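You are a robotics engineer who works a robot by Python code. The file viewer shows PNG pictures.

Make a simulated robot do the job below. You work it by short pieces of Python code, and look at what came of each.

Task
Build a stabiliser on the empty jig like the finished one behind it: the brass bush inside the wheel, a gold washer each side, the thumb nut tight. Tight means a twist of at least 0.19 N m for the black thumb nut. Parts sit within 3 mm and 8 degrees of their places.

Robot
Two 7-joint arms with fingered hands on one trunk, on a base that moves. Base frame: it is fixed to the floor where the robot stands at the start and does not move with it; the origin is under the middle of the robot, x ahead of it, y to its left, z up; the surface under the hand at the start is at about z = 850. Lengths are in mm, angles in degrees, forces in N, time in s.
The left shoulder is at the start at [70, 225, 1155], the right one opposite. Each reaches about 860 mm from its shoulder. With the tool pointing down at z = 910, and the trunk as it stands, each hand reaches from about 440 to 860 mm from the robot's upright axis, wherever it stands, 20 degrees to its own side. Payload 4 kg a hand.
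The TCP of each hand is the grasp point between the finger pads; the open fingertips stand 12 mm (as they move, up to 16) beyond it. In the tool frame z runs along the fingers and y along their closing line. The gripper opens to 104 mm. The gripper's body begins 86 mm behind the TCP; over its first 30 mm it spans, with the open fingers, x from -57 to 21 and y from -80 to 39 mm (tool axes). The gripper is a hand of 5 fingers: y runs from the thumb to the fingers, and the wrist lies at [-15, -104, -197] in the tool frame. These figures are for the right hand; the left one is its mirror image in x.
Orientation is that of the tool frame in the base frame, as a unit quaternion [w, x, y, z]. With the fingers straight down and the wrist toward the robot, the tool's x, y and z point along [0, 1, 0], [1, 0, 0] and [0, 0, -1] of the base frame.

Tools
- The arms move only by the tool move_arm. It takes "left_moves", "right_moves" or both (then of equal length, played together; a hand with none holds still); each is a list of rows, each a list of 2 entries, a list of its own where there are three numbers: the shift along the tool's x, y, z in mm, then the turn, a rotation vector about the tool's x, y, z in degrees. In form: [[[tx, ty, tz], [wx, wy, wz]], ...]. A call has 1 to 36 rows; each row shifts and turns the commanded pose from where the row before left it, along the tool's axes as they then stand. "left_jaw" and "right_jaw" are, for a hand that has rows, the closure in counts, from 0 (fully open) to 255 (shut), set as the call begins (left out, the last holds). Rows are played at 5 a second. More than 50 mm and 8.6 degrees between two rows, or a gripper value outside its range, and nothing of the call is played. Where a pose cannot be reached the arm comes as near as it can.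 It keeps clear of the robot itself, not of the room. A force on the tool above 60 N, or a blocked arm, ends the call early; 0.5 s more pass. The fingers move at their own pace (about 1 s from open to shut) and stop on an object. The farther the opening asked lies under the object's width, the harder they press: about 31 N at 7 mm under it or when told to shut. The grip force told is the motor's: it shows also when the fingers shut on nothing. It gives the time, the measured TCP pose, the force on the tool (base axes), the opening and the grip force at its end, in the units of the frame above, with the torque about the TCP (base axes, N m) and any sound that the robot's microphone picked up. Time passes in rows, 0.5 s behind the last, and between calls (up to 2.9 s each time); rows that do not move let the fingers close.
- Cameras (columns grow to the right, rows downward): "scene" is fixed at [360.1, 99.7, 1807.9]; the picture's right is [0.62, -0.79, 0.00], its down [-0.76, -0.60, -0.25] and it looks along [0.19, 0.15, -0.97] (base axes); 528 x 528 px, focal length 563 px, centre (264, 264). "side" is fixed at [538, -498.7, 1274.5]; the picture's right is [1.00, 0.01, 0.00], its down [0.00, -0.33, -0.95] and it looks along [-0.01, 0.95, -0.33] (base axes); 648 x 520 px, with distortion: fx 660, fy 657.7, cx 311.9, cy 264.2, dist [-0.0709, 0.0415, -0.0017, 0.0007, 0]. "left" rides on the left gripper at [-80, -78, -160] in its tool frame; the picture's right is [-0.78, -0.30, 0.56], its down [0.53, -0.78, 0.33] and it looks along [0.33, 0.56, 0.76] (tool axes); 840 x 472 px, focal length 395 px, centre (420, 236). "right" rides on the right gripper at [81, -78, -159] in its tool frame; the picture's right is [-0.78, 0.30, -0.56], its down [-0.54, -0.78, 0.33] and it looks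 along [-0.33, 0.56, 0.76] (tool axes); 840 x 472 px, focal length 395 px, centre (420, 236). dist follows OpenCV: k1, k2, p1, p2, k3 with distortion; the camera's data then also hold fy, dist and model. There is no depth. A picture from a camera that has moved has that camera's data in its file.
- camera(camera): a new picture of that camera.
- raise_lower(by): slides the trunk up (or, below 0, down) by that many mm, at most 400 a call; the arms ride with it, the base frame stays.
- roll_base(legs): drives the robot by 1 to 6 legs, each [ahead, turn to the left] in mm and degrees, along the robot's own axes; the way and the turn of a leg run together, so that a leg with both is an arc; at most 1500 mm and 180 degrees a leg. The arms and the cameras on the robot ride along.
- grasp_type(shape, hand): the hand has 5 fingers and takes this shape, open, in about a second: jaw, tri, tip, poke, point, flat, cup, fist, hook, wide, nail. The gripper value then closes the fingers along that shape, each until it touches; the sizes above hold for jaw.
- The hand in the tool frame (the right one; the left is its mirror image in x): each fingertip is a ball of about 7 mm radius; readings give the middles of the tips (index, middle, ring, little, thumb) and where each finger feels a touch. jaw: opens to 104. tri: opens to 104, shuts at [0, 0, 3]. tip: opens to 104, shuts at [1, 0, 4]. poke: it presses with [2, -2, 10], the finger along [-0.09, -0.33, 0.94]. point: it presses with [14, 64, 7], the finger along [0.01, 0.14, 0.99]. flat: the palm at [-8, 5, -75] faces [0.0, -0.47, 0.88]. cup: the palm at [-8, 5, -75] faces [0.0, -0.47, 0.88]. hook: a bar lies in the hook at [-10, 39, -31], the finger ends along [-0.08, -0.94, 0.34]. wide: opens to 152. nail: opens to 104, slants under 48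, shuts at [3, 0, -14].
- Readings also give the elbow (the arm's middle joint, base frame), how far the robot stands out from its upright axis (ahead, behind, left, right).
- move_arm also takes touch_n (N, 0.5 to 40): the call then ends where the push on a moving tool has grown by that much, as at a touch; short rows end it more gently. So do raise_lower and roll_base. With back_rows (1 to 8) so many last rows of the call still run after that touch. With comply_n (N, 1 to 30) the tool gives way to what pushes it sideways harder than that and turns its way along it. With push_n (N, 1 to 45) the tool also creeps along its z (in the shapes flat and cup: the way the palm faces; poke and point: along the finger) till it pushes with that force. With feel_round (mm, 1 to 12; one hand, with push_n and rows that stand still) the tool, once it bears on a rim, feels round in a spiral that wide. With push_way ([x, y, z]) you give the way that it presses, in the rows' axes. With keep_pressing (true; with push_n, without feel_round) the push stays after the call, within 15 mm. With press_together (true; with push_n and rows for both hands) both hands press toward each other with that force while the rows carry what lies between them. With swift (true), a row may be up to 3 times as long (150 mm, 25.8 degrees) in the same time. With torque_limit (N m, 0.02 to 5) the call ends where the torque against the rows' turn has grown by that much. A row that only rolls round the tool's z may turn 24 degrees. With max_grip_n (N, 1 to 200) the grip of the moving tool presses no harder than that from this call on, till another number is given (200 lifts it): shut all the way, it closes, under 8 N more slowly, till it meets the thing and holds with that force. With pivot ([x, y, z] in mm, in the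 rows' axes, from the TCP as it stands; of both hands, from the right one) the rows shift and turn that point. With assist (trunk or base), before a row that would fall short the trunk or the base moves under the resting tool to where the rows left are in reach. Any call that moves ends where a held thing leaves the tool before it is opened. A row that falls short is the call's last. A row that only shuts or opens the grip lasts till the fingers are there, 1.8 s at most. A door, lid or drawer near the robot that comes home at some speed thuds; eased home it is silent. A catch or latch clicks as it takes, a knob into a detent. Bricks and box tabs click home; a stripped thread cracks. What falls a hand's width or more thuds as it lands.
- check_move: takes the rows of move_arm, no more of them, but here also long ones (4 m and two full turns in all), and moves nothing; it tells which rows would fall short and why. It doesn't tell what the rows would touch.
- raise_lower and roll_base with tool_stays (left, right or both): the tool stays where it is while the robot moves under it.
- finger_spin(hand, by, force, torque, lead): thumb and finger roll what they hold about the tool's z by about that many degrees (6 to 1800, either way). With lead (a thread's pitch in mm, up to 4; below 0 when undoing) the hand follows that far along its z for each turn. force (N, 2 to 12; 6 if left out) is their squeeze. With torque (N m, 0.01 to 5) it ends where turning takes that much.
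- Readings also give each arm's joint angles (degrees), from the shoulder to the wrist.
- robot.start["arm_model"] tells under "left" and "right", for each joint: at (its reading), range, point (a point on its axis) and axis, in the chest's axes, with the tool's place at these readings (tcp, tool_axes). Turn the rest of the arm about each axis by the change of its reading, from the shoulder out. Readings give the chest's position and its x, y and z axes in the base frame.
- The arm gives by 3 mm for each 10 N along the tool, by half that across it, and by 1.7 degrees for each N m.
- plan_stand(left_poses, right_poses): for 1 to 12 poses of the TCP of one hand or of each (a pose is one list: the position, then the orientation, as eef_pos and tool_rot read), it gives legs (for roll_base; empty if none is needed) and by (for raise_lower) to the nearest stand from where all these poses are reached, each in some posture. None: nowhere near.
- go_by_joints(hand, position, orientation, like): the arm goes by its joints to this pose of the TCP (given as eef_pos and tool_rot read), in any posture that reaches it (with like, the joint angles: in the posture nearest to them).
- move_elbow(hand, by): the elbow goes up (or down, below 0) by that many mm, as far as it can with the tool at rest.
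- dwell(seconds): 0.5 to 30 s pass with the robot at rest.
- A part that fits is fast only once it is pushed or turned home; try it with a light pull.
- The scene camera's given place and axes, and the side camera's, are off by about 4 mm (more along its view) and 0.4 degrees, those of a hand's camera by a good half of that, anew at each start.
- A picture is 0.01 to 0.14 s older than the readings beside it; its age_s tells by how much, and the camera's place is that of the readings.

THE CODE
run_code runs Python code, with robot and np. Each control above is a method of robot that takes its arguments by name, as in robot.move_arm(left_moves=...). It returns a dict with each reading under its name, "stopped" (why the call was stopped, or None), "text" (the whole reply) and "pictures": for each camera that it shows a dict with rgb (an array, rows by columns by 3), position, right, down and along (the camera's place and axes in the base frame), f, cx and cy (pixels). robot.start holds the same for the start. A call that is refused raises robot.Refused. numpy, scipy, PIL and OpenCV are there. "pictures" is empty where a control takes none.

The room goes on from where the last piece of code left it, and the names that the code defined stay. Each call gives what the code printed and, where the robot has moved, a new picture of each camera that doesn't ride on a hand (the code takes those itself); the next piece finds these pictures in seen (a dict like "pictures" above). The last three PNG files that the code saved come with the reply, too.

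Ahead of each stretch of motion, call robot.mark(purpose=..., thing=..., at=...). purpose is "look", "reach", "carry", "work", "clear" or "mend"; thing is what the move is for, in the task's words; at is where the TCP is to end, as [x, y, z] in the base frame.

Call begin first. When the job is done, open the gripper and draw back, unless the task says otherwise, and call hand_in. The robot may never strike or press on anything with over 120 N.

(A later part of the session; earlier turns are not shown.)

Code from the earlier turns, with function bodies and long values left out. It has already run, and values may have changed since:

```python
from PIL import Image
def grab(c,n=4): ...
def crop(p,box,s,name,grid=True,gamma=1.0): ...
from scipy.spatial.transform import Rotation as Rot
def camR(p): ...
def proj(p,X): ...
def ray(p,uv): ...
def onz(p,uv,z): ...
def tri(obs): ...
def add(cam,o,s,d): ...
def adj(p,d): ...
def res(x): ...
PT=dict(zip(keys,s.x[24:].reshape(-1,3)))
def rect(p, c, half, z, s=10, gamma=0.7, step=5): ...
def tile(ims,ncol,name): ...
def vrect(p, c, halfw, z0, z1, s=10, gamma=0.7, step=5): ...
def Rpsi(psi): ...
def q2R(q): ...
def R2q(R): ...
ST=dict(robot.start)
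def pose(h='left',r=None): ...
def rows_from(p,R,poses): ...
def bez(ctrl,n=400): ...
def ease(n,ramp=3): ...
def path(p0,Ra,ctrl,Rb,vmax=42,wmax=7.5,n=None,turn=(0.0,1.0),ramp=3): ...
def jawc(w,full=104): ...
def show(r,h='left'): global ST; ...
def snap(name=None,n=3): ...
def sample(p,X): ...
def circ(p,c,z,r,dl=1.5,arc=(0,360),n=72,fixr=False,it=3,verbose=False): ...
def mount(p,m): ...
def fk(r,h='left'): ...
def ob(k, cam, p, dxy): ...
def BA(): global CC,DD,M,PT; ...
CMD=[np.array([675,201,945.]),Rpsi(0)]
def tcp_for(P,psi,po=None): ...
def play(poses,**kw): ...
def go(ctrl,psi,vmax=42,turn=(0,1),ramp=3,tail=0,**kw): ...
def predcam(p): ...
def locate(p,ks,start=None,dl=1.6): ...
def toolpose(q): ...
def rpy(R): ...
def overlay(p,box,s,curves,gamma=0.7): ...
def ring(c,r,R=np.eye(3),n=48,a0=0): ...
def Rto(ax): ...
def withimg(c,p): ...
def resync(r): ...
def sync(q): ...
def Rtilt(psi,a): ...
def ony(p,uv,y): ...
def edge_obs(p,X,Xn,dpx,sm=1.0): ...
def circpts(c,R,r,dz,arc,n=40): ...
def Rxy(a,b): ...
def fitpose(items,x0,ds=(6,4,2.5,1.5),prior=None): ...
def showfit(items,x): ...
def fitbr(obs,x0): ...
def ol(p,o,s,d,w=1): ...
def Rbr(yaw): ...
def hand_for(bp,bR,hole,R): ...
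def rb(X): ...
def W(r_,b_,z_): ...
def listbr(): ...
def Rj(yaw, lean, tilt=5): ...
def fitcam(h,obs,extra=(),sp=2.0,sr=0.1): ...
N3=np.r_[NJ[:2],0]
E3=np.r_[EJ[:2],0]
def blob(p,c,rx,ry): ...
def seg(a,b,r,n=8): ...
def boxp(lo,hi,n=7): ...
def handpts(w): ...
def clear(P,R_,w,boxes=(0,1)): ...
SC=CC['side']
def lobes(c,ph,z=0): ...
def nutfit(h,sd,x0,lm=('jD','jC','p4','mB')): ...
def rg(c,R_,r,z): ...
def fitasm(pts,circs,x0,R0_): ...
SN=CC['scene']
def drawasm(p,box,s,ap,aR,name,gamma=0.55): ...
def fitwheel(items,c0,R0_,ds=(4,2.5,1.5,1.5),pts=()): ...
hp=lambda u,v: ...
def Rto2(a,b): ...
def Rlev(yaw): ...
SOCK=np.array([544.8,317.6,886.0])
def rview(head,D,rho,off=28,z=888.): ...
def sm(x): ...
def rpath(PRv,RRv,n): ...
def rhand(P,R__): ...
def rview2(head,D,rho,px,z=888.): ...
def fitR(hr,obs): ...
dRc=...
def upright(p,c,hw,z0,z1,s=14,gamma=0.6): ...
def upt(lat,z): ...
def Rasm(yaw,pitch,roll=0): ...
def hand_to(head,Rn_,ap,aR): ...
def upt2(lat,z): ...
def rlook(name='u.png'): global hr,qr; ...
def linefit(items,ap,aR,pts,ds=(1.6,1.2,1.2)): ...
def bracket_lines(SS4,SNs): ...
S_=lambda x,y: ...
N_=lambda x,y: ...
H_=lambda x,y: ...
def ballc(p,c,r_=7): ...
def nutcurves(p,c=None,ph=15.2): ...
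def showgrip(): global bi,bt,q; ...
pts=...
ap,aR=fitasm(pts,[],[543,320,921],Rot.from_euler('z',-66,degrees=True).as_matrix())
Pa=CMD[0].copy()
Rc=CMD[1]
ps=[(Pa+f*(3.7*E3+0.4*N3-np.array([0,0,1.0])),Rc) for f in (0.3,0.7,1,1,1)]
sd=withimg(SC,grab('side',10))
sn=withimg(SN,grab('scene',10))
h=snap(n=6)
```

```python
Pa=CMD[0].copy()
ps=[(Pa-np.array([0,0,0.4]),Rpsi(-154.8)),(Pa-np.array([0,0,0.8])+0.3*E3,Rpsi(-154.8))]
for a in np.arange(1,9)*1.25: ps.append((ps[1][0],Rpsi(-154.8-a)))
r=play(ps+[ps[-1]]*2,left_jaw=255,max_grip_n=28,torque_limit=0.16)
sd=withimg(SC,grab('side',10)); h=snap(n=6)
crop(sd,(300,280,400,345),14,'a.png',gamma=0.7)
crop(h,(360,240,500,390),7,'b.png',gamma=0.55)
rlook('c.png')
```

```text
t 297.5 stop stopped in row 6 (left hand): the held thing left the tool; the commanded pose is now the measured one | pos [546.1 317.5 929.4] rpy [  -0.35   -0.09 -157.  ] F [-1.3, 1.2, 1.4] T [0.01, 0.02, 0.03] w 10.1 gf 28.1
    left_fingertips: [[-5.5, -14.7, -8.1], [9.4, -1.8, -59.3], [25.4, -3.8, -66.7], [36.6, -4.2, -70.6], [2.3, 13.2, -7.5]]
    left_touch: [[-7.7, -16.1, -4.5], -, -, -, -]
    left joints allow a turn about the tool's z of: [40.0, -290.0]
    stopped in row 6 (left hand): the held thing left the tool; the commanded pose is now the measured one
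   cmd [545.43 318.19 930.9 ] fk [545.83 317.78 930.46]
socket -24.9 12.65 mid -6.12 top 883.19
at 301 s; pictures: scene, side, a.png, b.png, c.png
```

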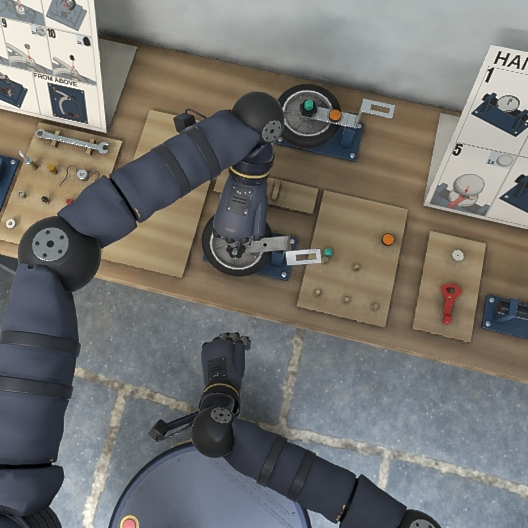

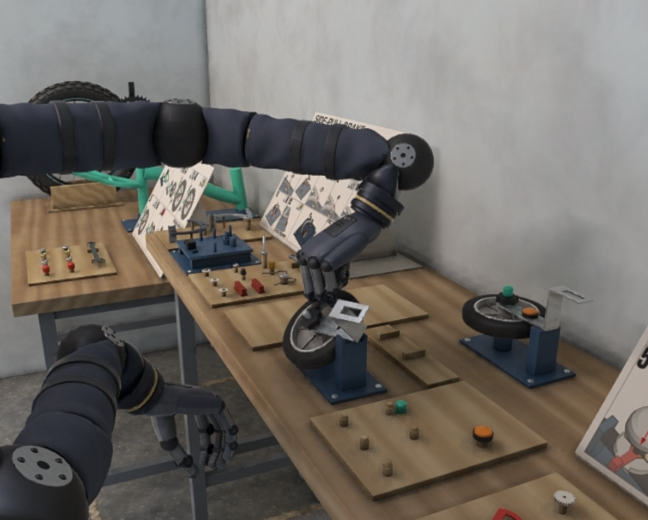

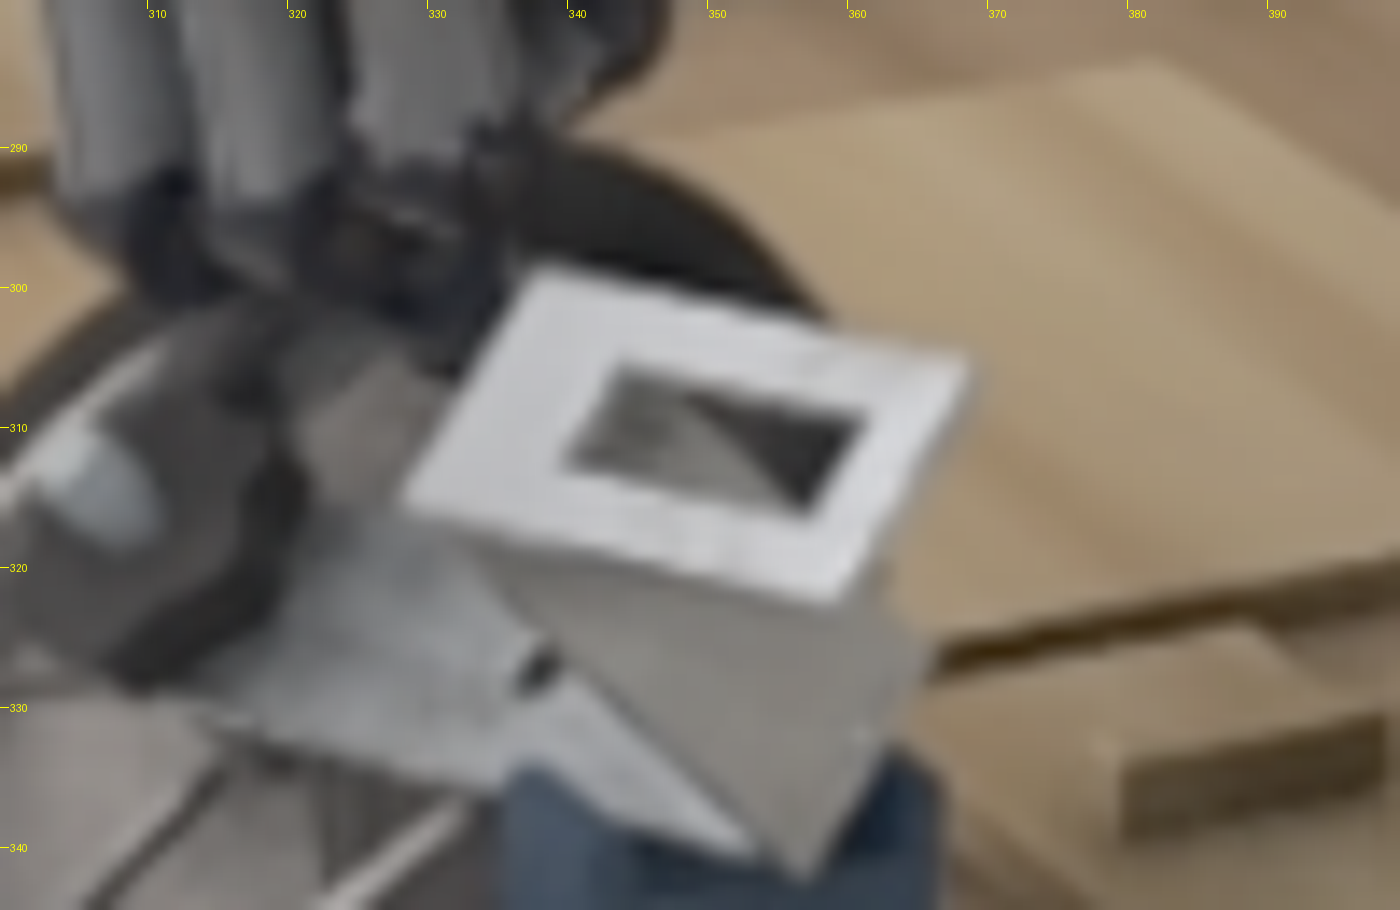

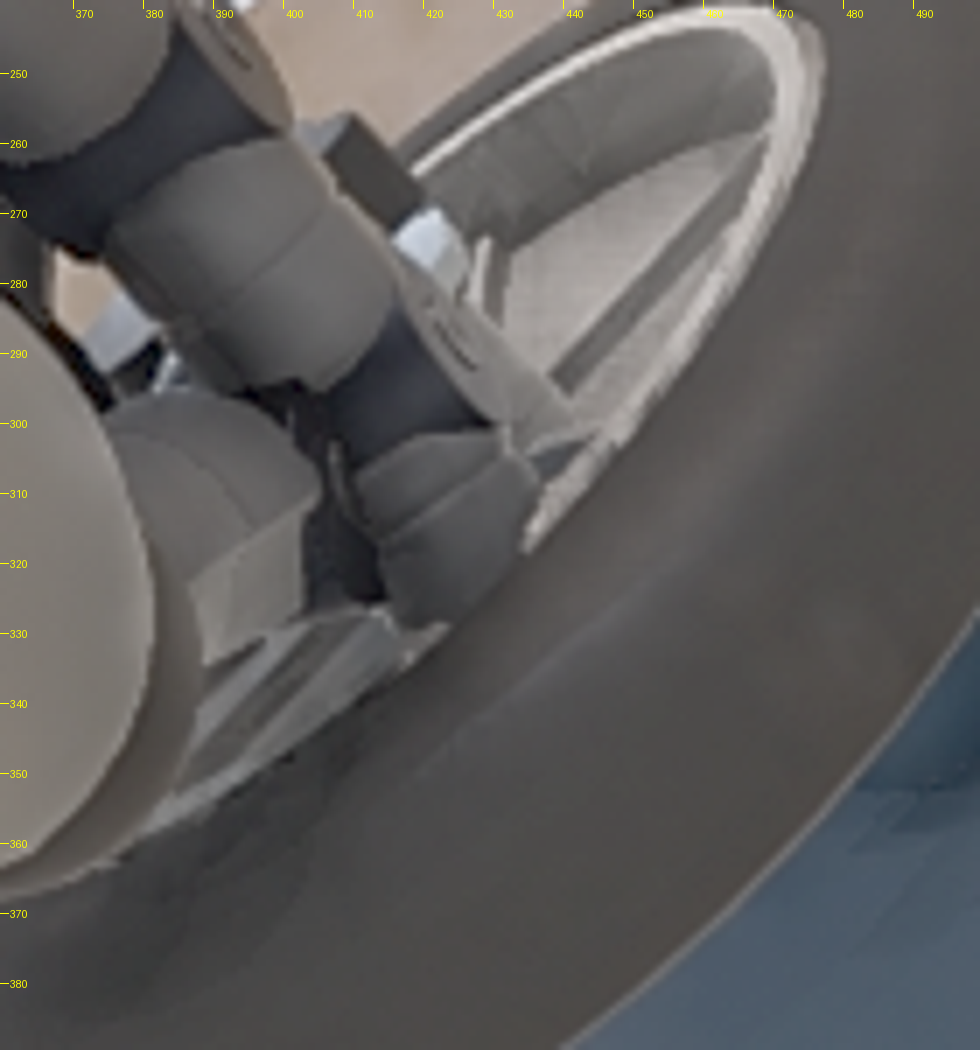

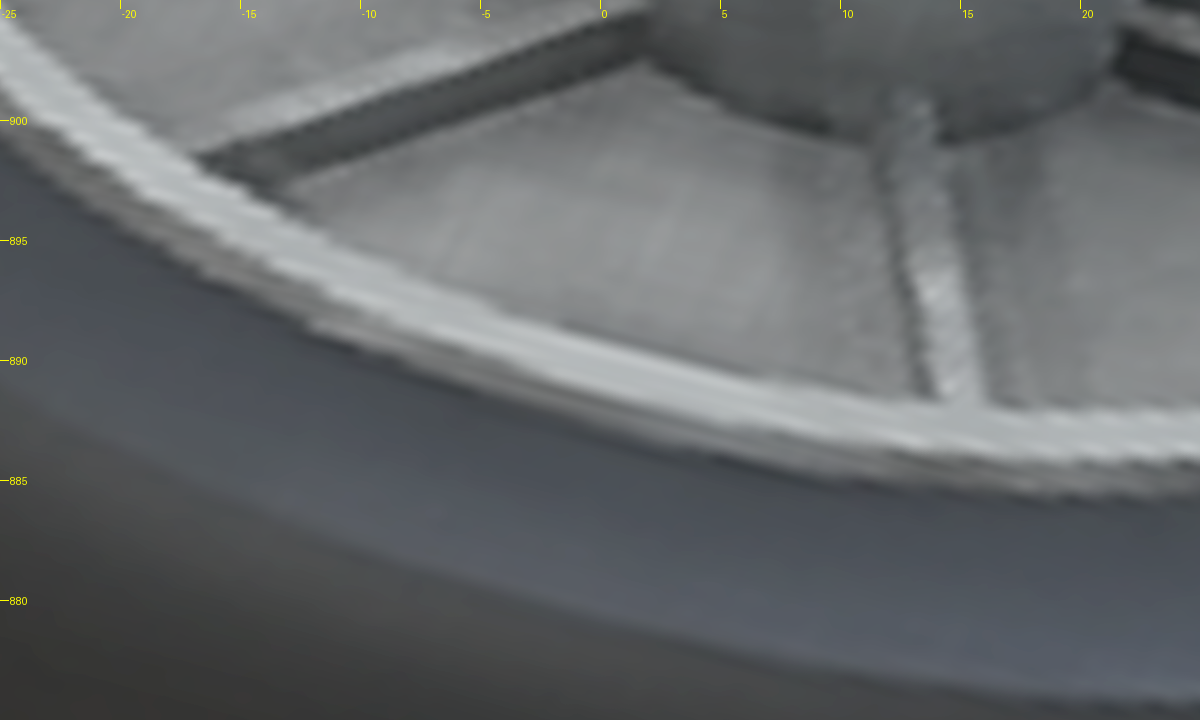

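```python
print(r['text'])
sd=withimg(SC,grab('side',10)); sn=withimg(SN,grab('scene',10)); h=snap(n=6); hr=grab('right',8)
crop(sd,(260,260,400,410),8,'a.png',gamma=0.65)
Image.fromarray((255*(hr['rgb']/255.)**0.75).astype(np.uint8)).resize((1680,944),Image.BICUBIC).save('b.png')
Image.fromarray((255*(h['rgb']/255.)**0.75).astype(np.uint8)).resize((1680,944),Image.BICUBIC).save('c.png')
```

```text
t: 297.5
left_eef_pos: [546.1, 317.5, 929.4]
left_tool_rot: [-0.001, 0.834, -0.552, -0.003]
left_force: [-1.3, 1.2, 1.4]
left_ft_torque: [0.01, 0.02, 0.03]
left_grip_width: 10.1
left_grip_force: 28.1
left_shape: tip
left_fingertips: [[-5.5, -14.7, -8.1], [9.4, -1.8, -59.3], [25.4, -3.8, -66.7], [36.6, -4.2, -70.6], [2.3, 13.2, -7.5]]
left_touch: [[-7.7, -16.1, -4.5], -, -, -, -]
left_joint angles: [88.0, 37.0, -94.3, 52.7, 116.0, -113.4, -137.4]
left_elbow: [346.2, 408.0, 1154.1]
right_eef_pos: [384.8, 206.7, 758.8]
right_tool_rot: [0.126, 0.326, 0.937, -0.015]
right_force: [0.1, -0.8, -0.5]
right_ft_torque: [0.01, 0.0, -0.03]
right_grip_width: 11.1
right_grip_force: 0.0
right_shape: jaw
right_fingertips: [[6.0, 12.2, 4.6], [-11.4, 11.3, 3.8], [-27.0, 13.0, 1.4], [-43.7, 15.1, -11.9], [-0.2, -12.8, 2.2]]
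right_joint angles: [56.8, -6.8, -101.1, 91.4, -164.2, 71.7, -124.7]
right_elbow: [340.3, -165.8, 985.0]
left joints allow a turn about the tool's z of: [40.0, -290.0]
trunk travel left (down, up): [-662.0, 278.0]
robot x, y, heading: [-1.7, 1.5, -0.0]
stands out: [706.0, 270.0, 472.0, 308.0]
chest position: [0.5, 0.6, 1166.7]
chest axes: [[1.0, -0.0004, -0.0001], [0.0004, 1.0, 0.0], [0.0001, 0.0, 1.0]]
stopped in row 6 (left hand): the held thing left the tool; the commanded pose is now the measured one
at 305 s; pictures: a.png, b.png, c.png
```

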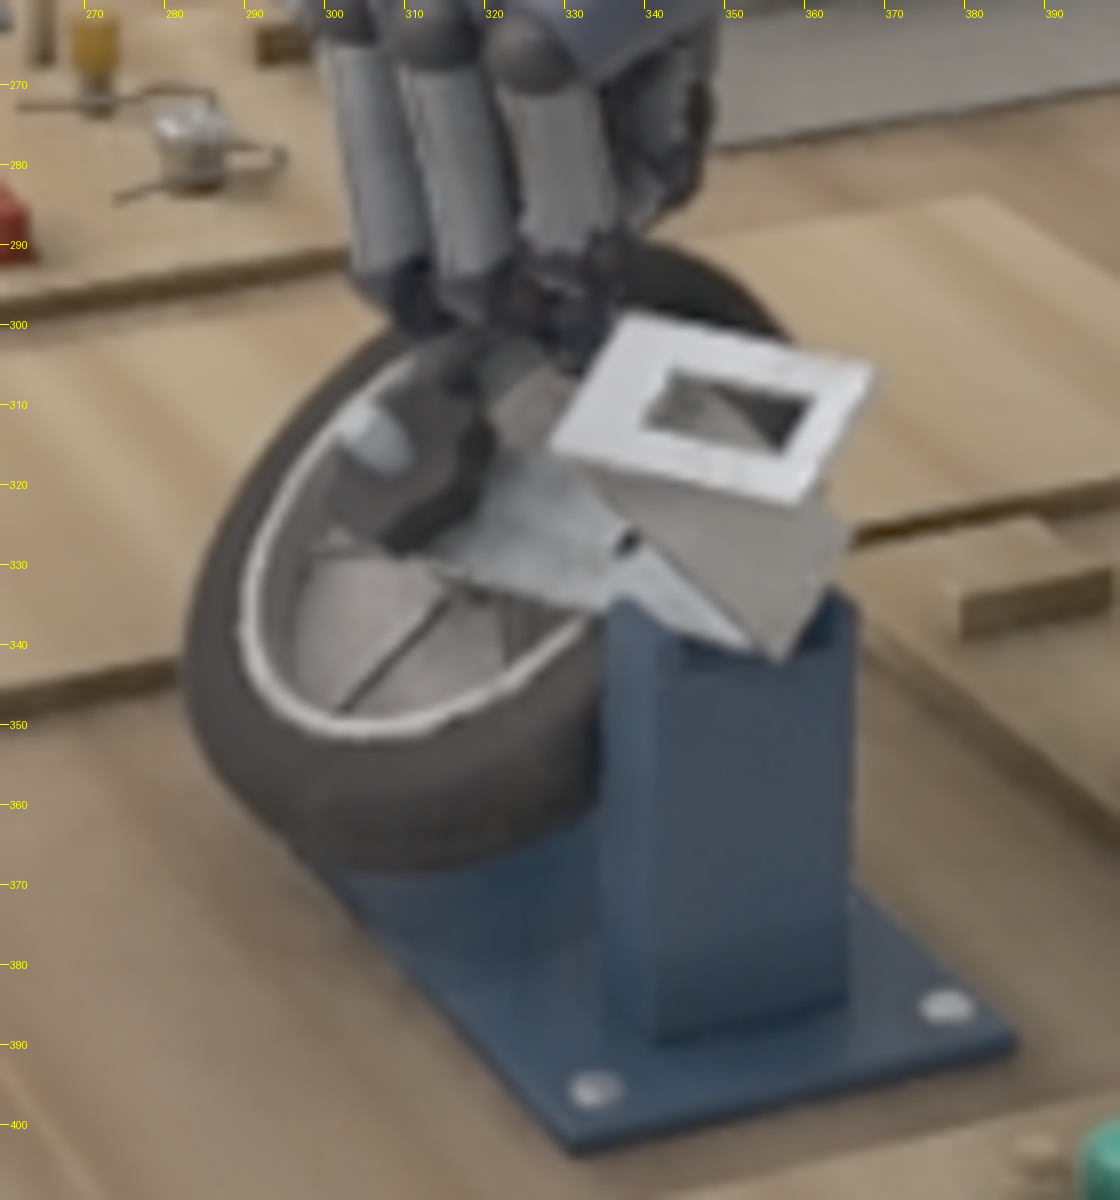

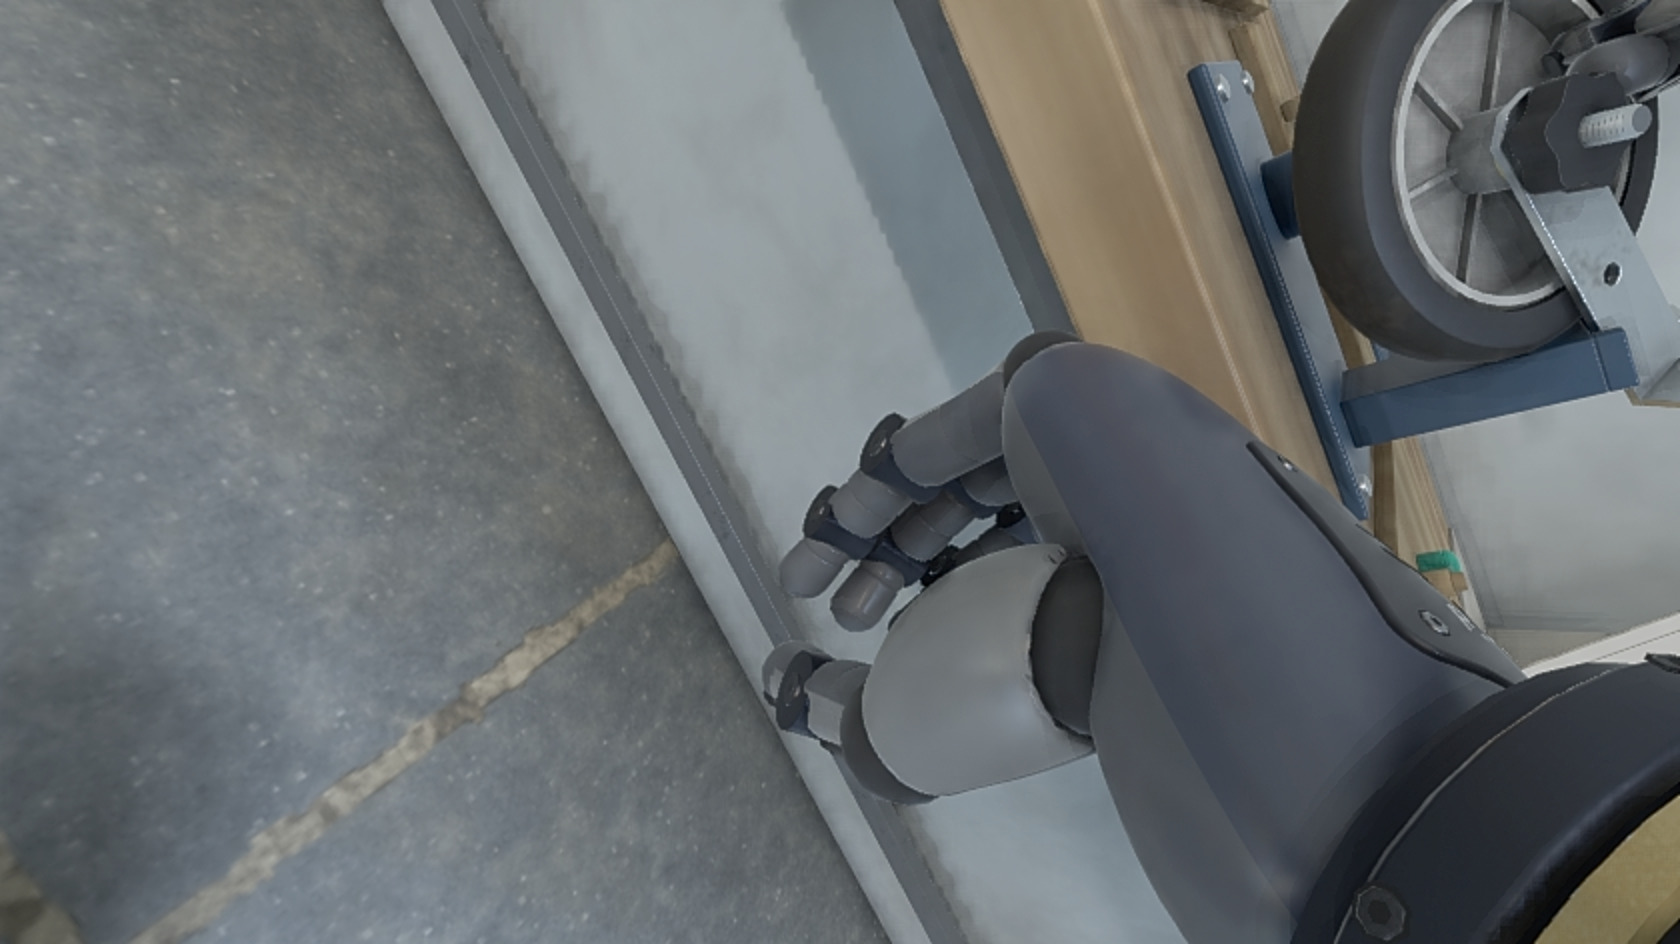

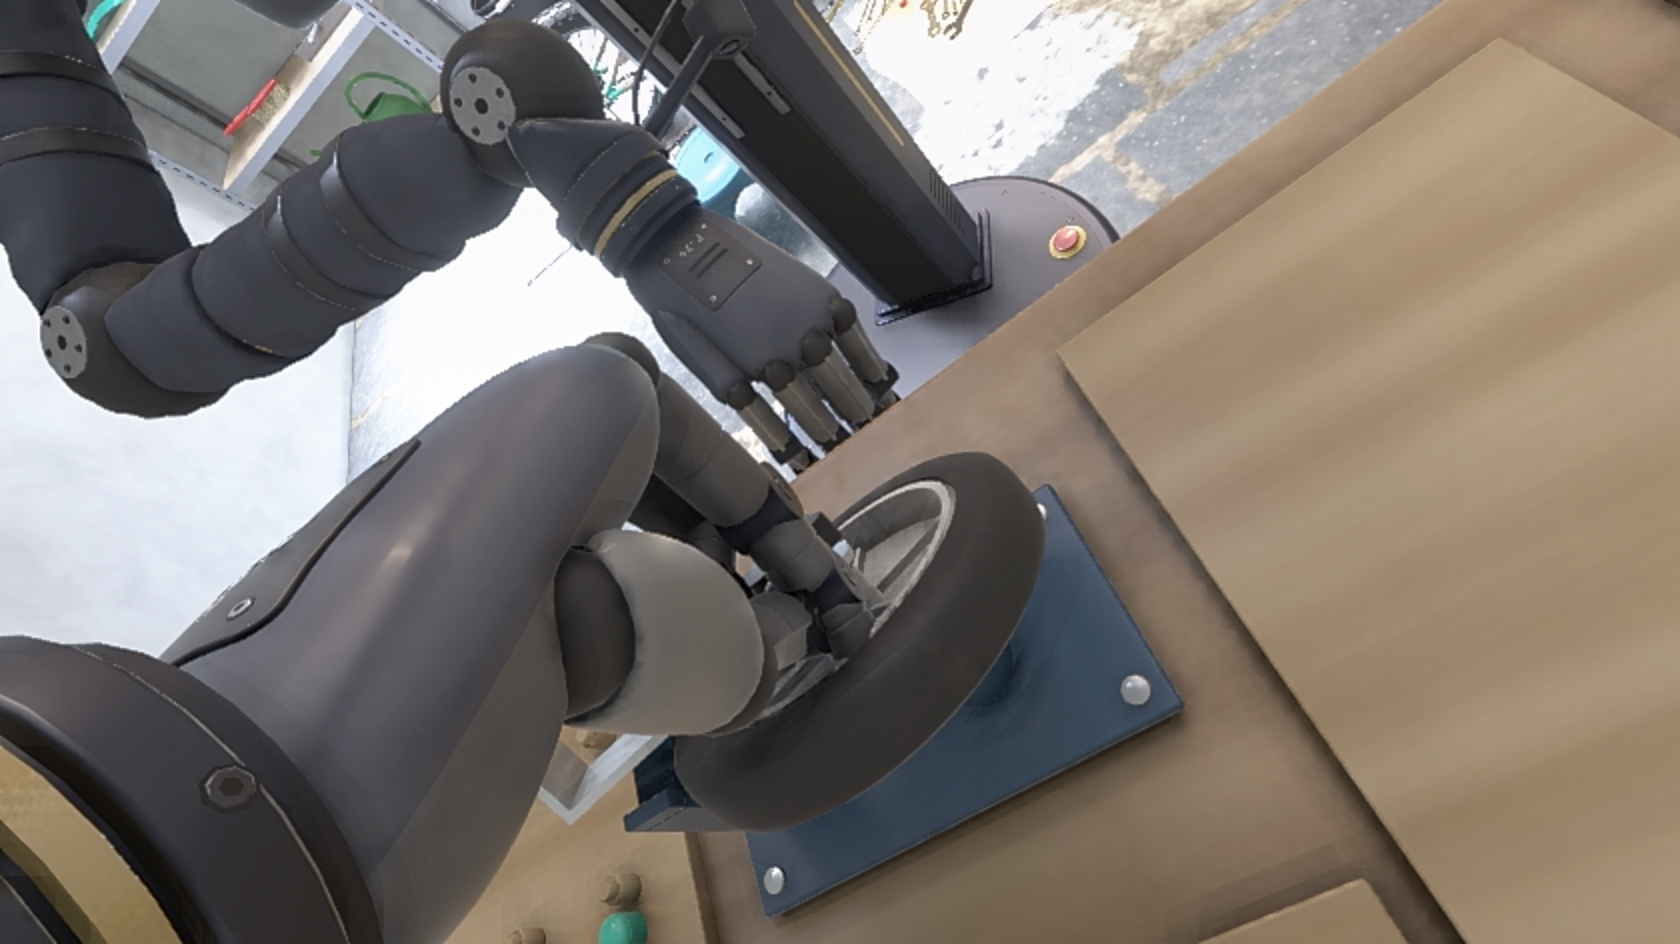

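```python
qr=adj(hr,dRc)
crop(sd,(300,280,400,345),14,'a.png',gamma=0.7)
crop(sn,(190,205,330,295),9,'b.png',gamma=0.7)
crop(hr,(630,0,840,230),5,'c.png',gamma=0.7)
print(dRc)
```

```text
[1.73 1.96 1.82 0.32 0.49 0.12]
at 305 s; pictures: a.png, b.png, c.png
```

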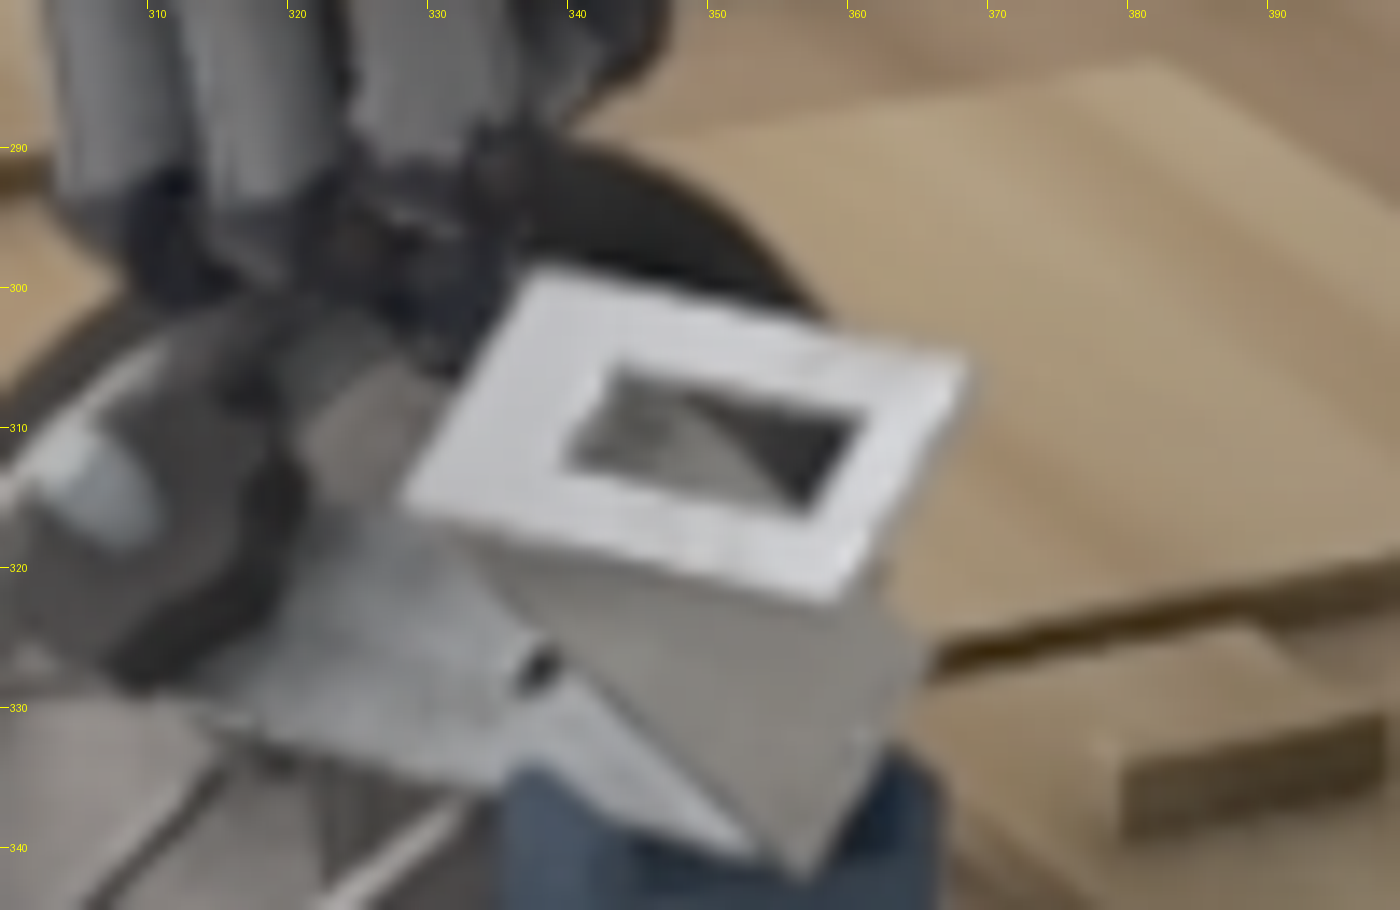

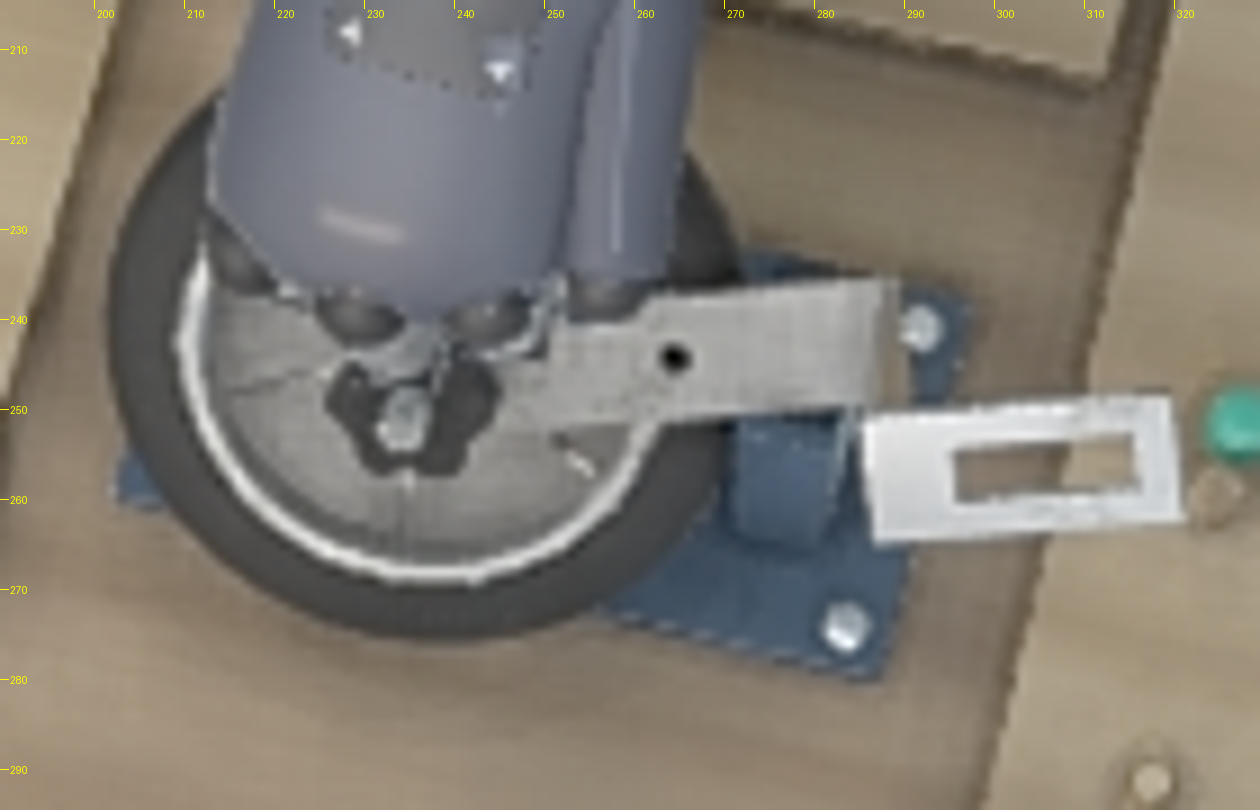

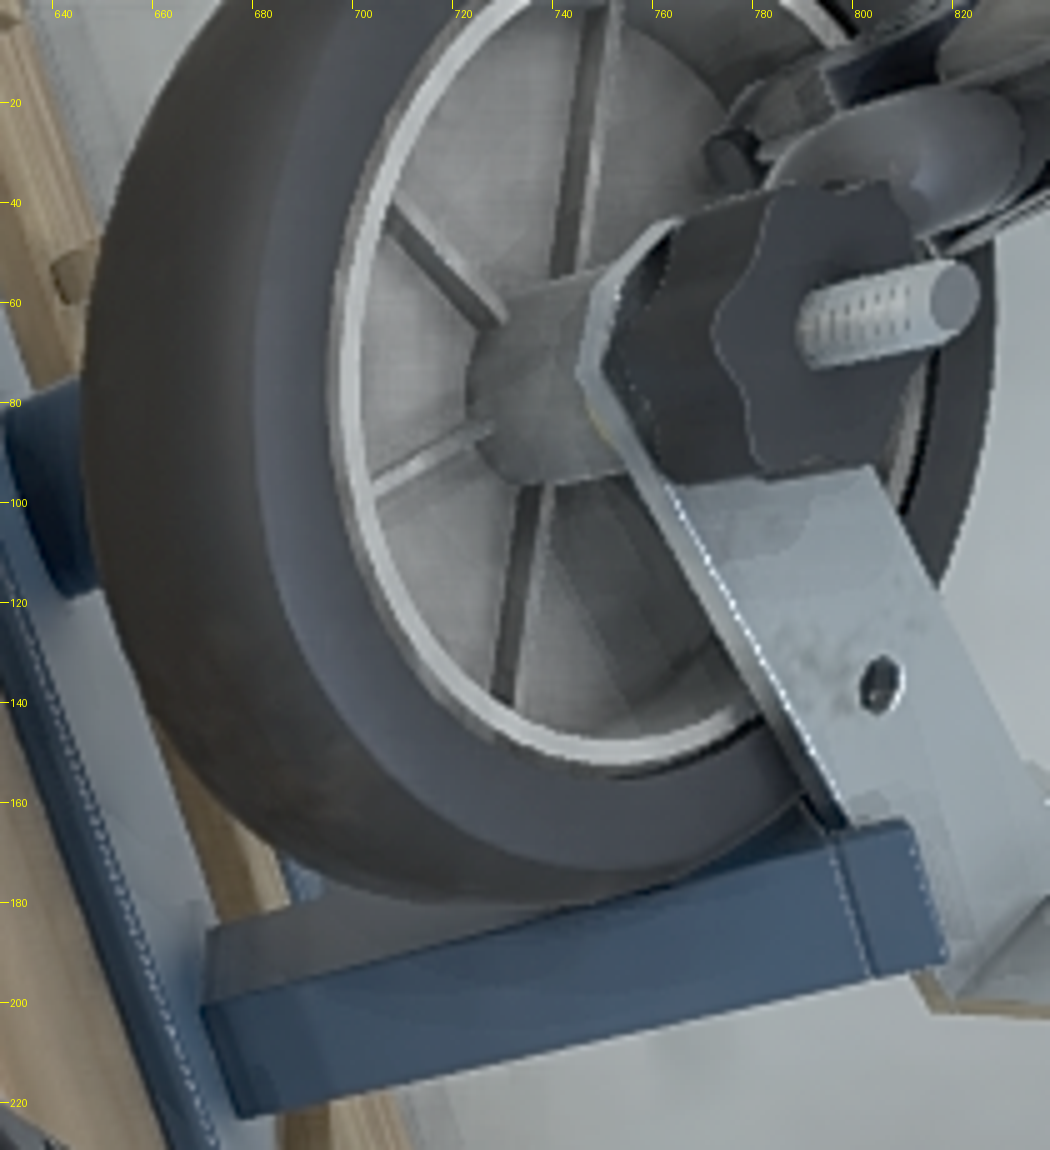

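```python
N2=lambda x,y: np.array([190+x/9,205+y/9]); R_=lambda x,y: np.array([630+x/5,y/5])
pts=[(sd,'tFL',S_(400,500),1),(sd,'tBL',S_(540,265),1),(sd,'tFR',S_(835,600),1),(sd,'tBR',S_(975,360),1),(sd,'lF',S_(805,880),1),(sd,'lB',S_(935,660),1),(sd,'S',S_(538,670),1),(sd,(0,0,22.1),S_(68,455),1),
(sn,'tBL',N2(862,417),1),(sn,'tBR',N2(1173,394),1),(sn,'tFR',N2(1184,520),1),(sn,'tFL',N2(873,544),1),(sn,'S',N2(674,358),1),(sn,(0,0,22.1),N2(402,428),1),
(qr,(0,0,22.1),R_(955,295),0.4),(qr,'S',R_(882,684),0.4)]
R0g=Rot.from_euler('ZYX',[-50,0,35],degrees=True).as_matrix()
ap,aR=fitasm(pts,[],[530,305,915],R0g)
rel=lambda X: rb(np.array(X)-SOCK*[1,1,0])
for k,X in dict(nut=(0,0,7.3),headbot=(0,0,-39.3),washer=(0,0,-34),wheelc=(0,0,-19),bolttop=(0,0,22.1),footF=(87,-11.6,-3),footB=(87,11.6,-3),foot70F=(70,-11.6,-3)).items(): print(k,ap+aR@X,rel(ap+aR@X))
th_=np.radians(np.arange(0,360,2))
def tyre(ap,aR):
    P=[]
    for r_,z_ in [(46,-8),(52,-8),(58,-11),(61,-16),(61,-22),(58,-27),(52,-30),(46,-30)]:
        P.append(ap+np.stack([r_*np.cos(th_),r_*np.sin(th_),np.full(len(th_),z_)],1)@aR.T)
    return np.concatenate(P)
T_=tyre(ap,aR); i=T_[:,2].argmin(); print('lowest',rel(T_[i])); i=T_[:,2].argmax(); print('highest',rel(T_[i]))
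RBs=np.array([rel(x) for x in T_]); m=(np.abs(RBs[:,1])<17.3); print('max r near rest',RBs[m][RBs[m][:,0].argmax()], RBs[RBs[:,0].argmax()])
q=fitcam(h,[(PT['jA'],hp(1135,690)),(PT['jC'],hp(773.5,880)),(PT['cap'],hp(622,922))][:2],sp=2.0,sr=0.1)
tp,tR=toolpose(q); print('tool',tp,rpy(tR))
FT=np.array(ST['left_fingertips'])+[0,0.5,3.7]
for i in (0,4): X=tp+tR@FT[i]; print('tip',i,rel(X),'in asm',aR.T@(X-ap))
drawasm(sd,(260,260,400,410),8,ap,aR,'a.png'); drawasm(q,(250,180,650,472),4,ap,aR,'b.png'); drawasm(qr,(600,0,840,260),4,ap,aR,'c.png')
```

```text
hole [530.79 299.27 919.05] ZYX [-49.79  -9.14  40.47] axis [-0.57 -0.33  0.75] res [ 0.2 -0.5  0.3  0.3 -0.1 -0.2  0.3  0.   0.2 -0.1  0.4  0.   0.  -0.2 -0.1 -0.5 -0.1  0.5 -0.1  0.5 -0.1  0.2  0.4 -0.1  0.2  0.5 -0.3  0.7 -0.5
 -0.4 -0.1 -0. ]
nut [526.61 296.88 924.53] [ 11.27 -25.17 924.53]
headbot [553.34 312.11 889.53] [  8.54   5.48 889.53]
washer [550.3  310.38 893.51] [  8.85   1.99 893.51]
wheelc [541.69 305.48 904.78] [  9.73  -7.87 904.78]
bolttop [518.12 292.04 935.65] [ 12.13 -34.9  935.65]
footF [582.01 228.04 923.17] [ 96.92  -3.44 923.17]
footB [593.94 241.26 938.04] [ 89.86  12.92 938.04]
foot70F [571.17 240.86 920.47] [ 80.75  -7.96 920.47]
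lowest [ 13.04 -46.01 860.48]
highest [  6.43  30.27 949.07]
max r near rest [ 70.8   -7.71 904.16] [ 70.8   -7.71 904.16]
d [ 0.76  1.29  0.5   0.01 -0.01  0.02] res [ 0.  -0.1 -0.   0.1]
tool [545.85 319.01 932.08] [  -0.23   -0.05 -156.93]
tip 0 [ -5.95  15.89 936.49] in asm [ -3.56  41.84 -11.71]
tip 4 [  1.11 -12.21 935.89] in asm [-4.42 19.5   6.72]
at 305 s; pictures: a.png, b.png, c.png
```

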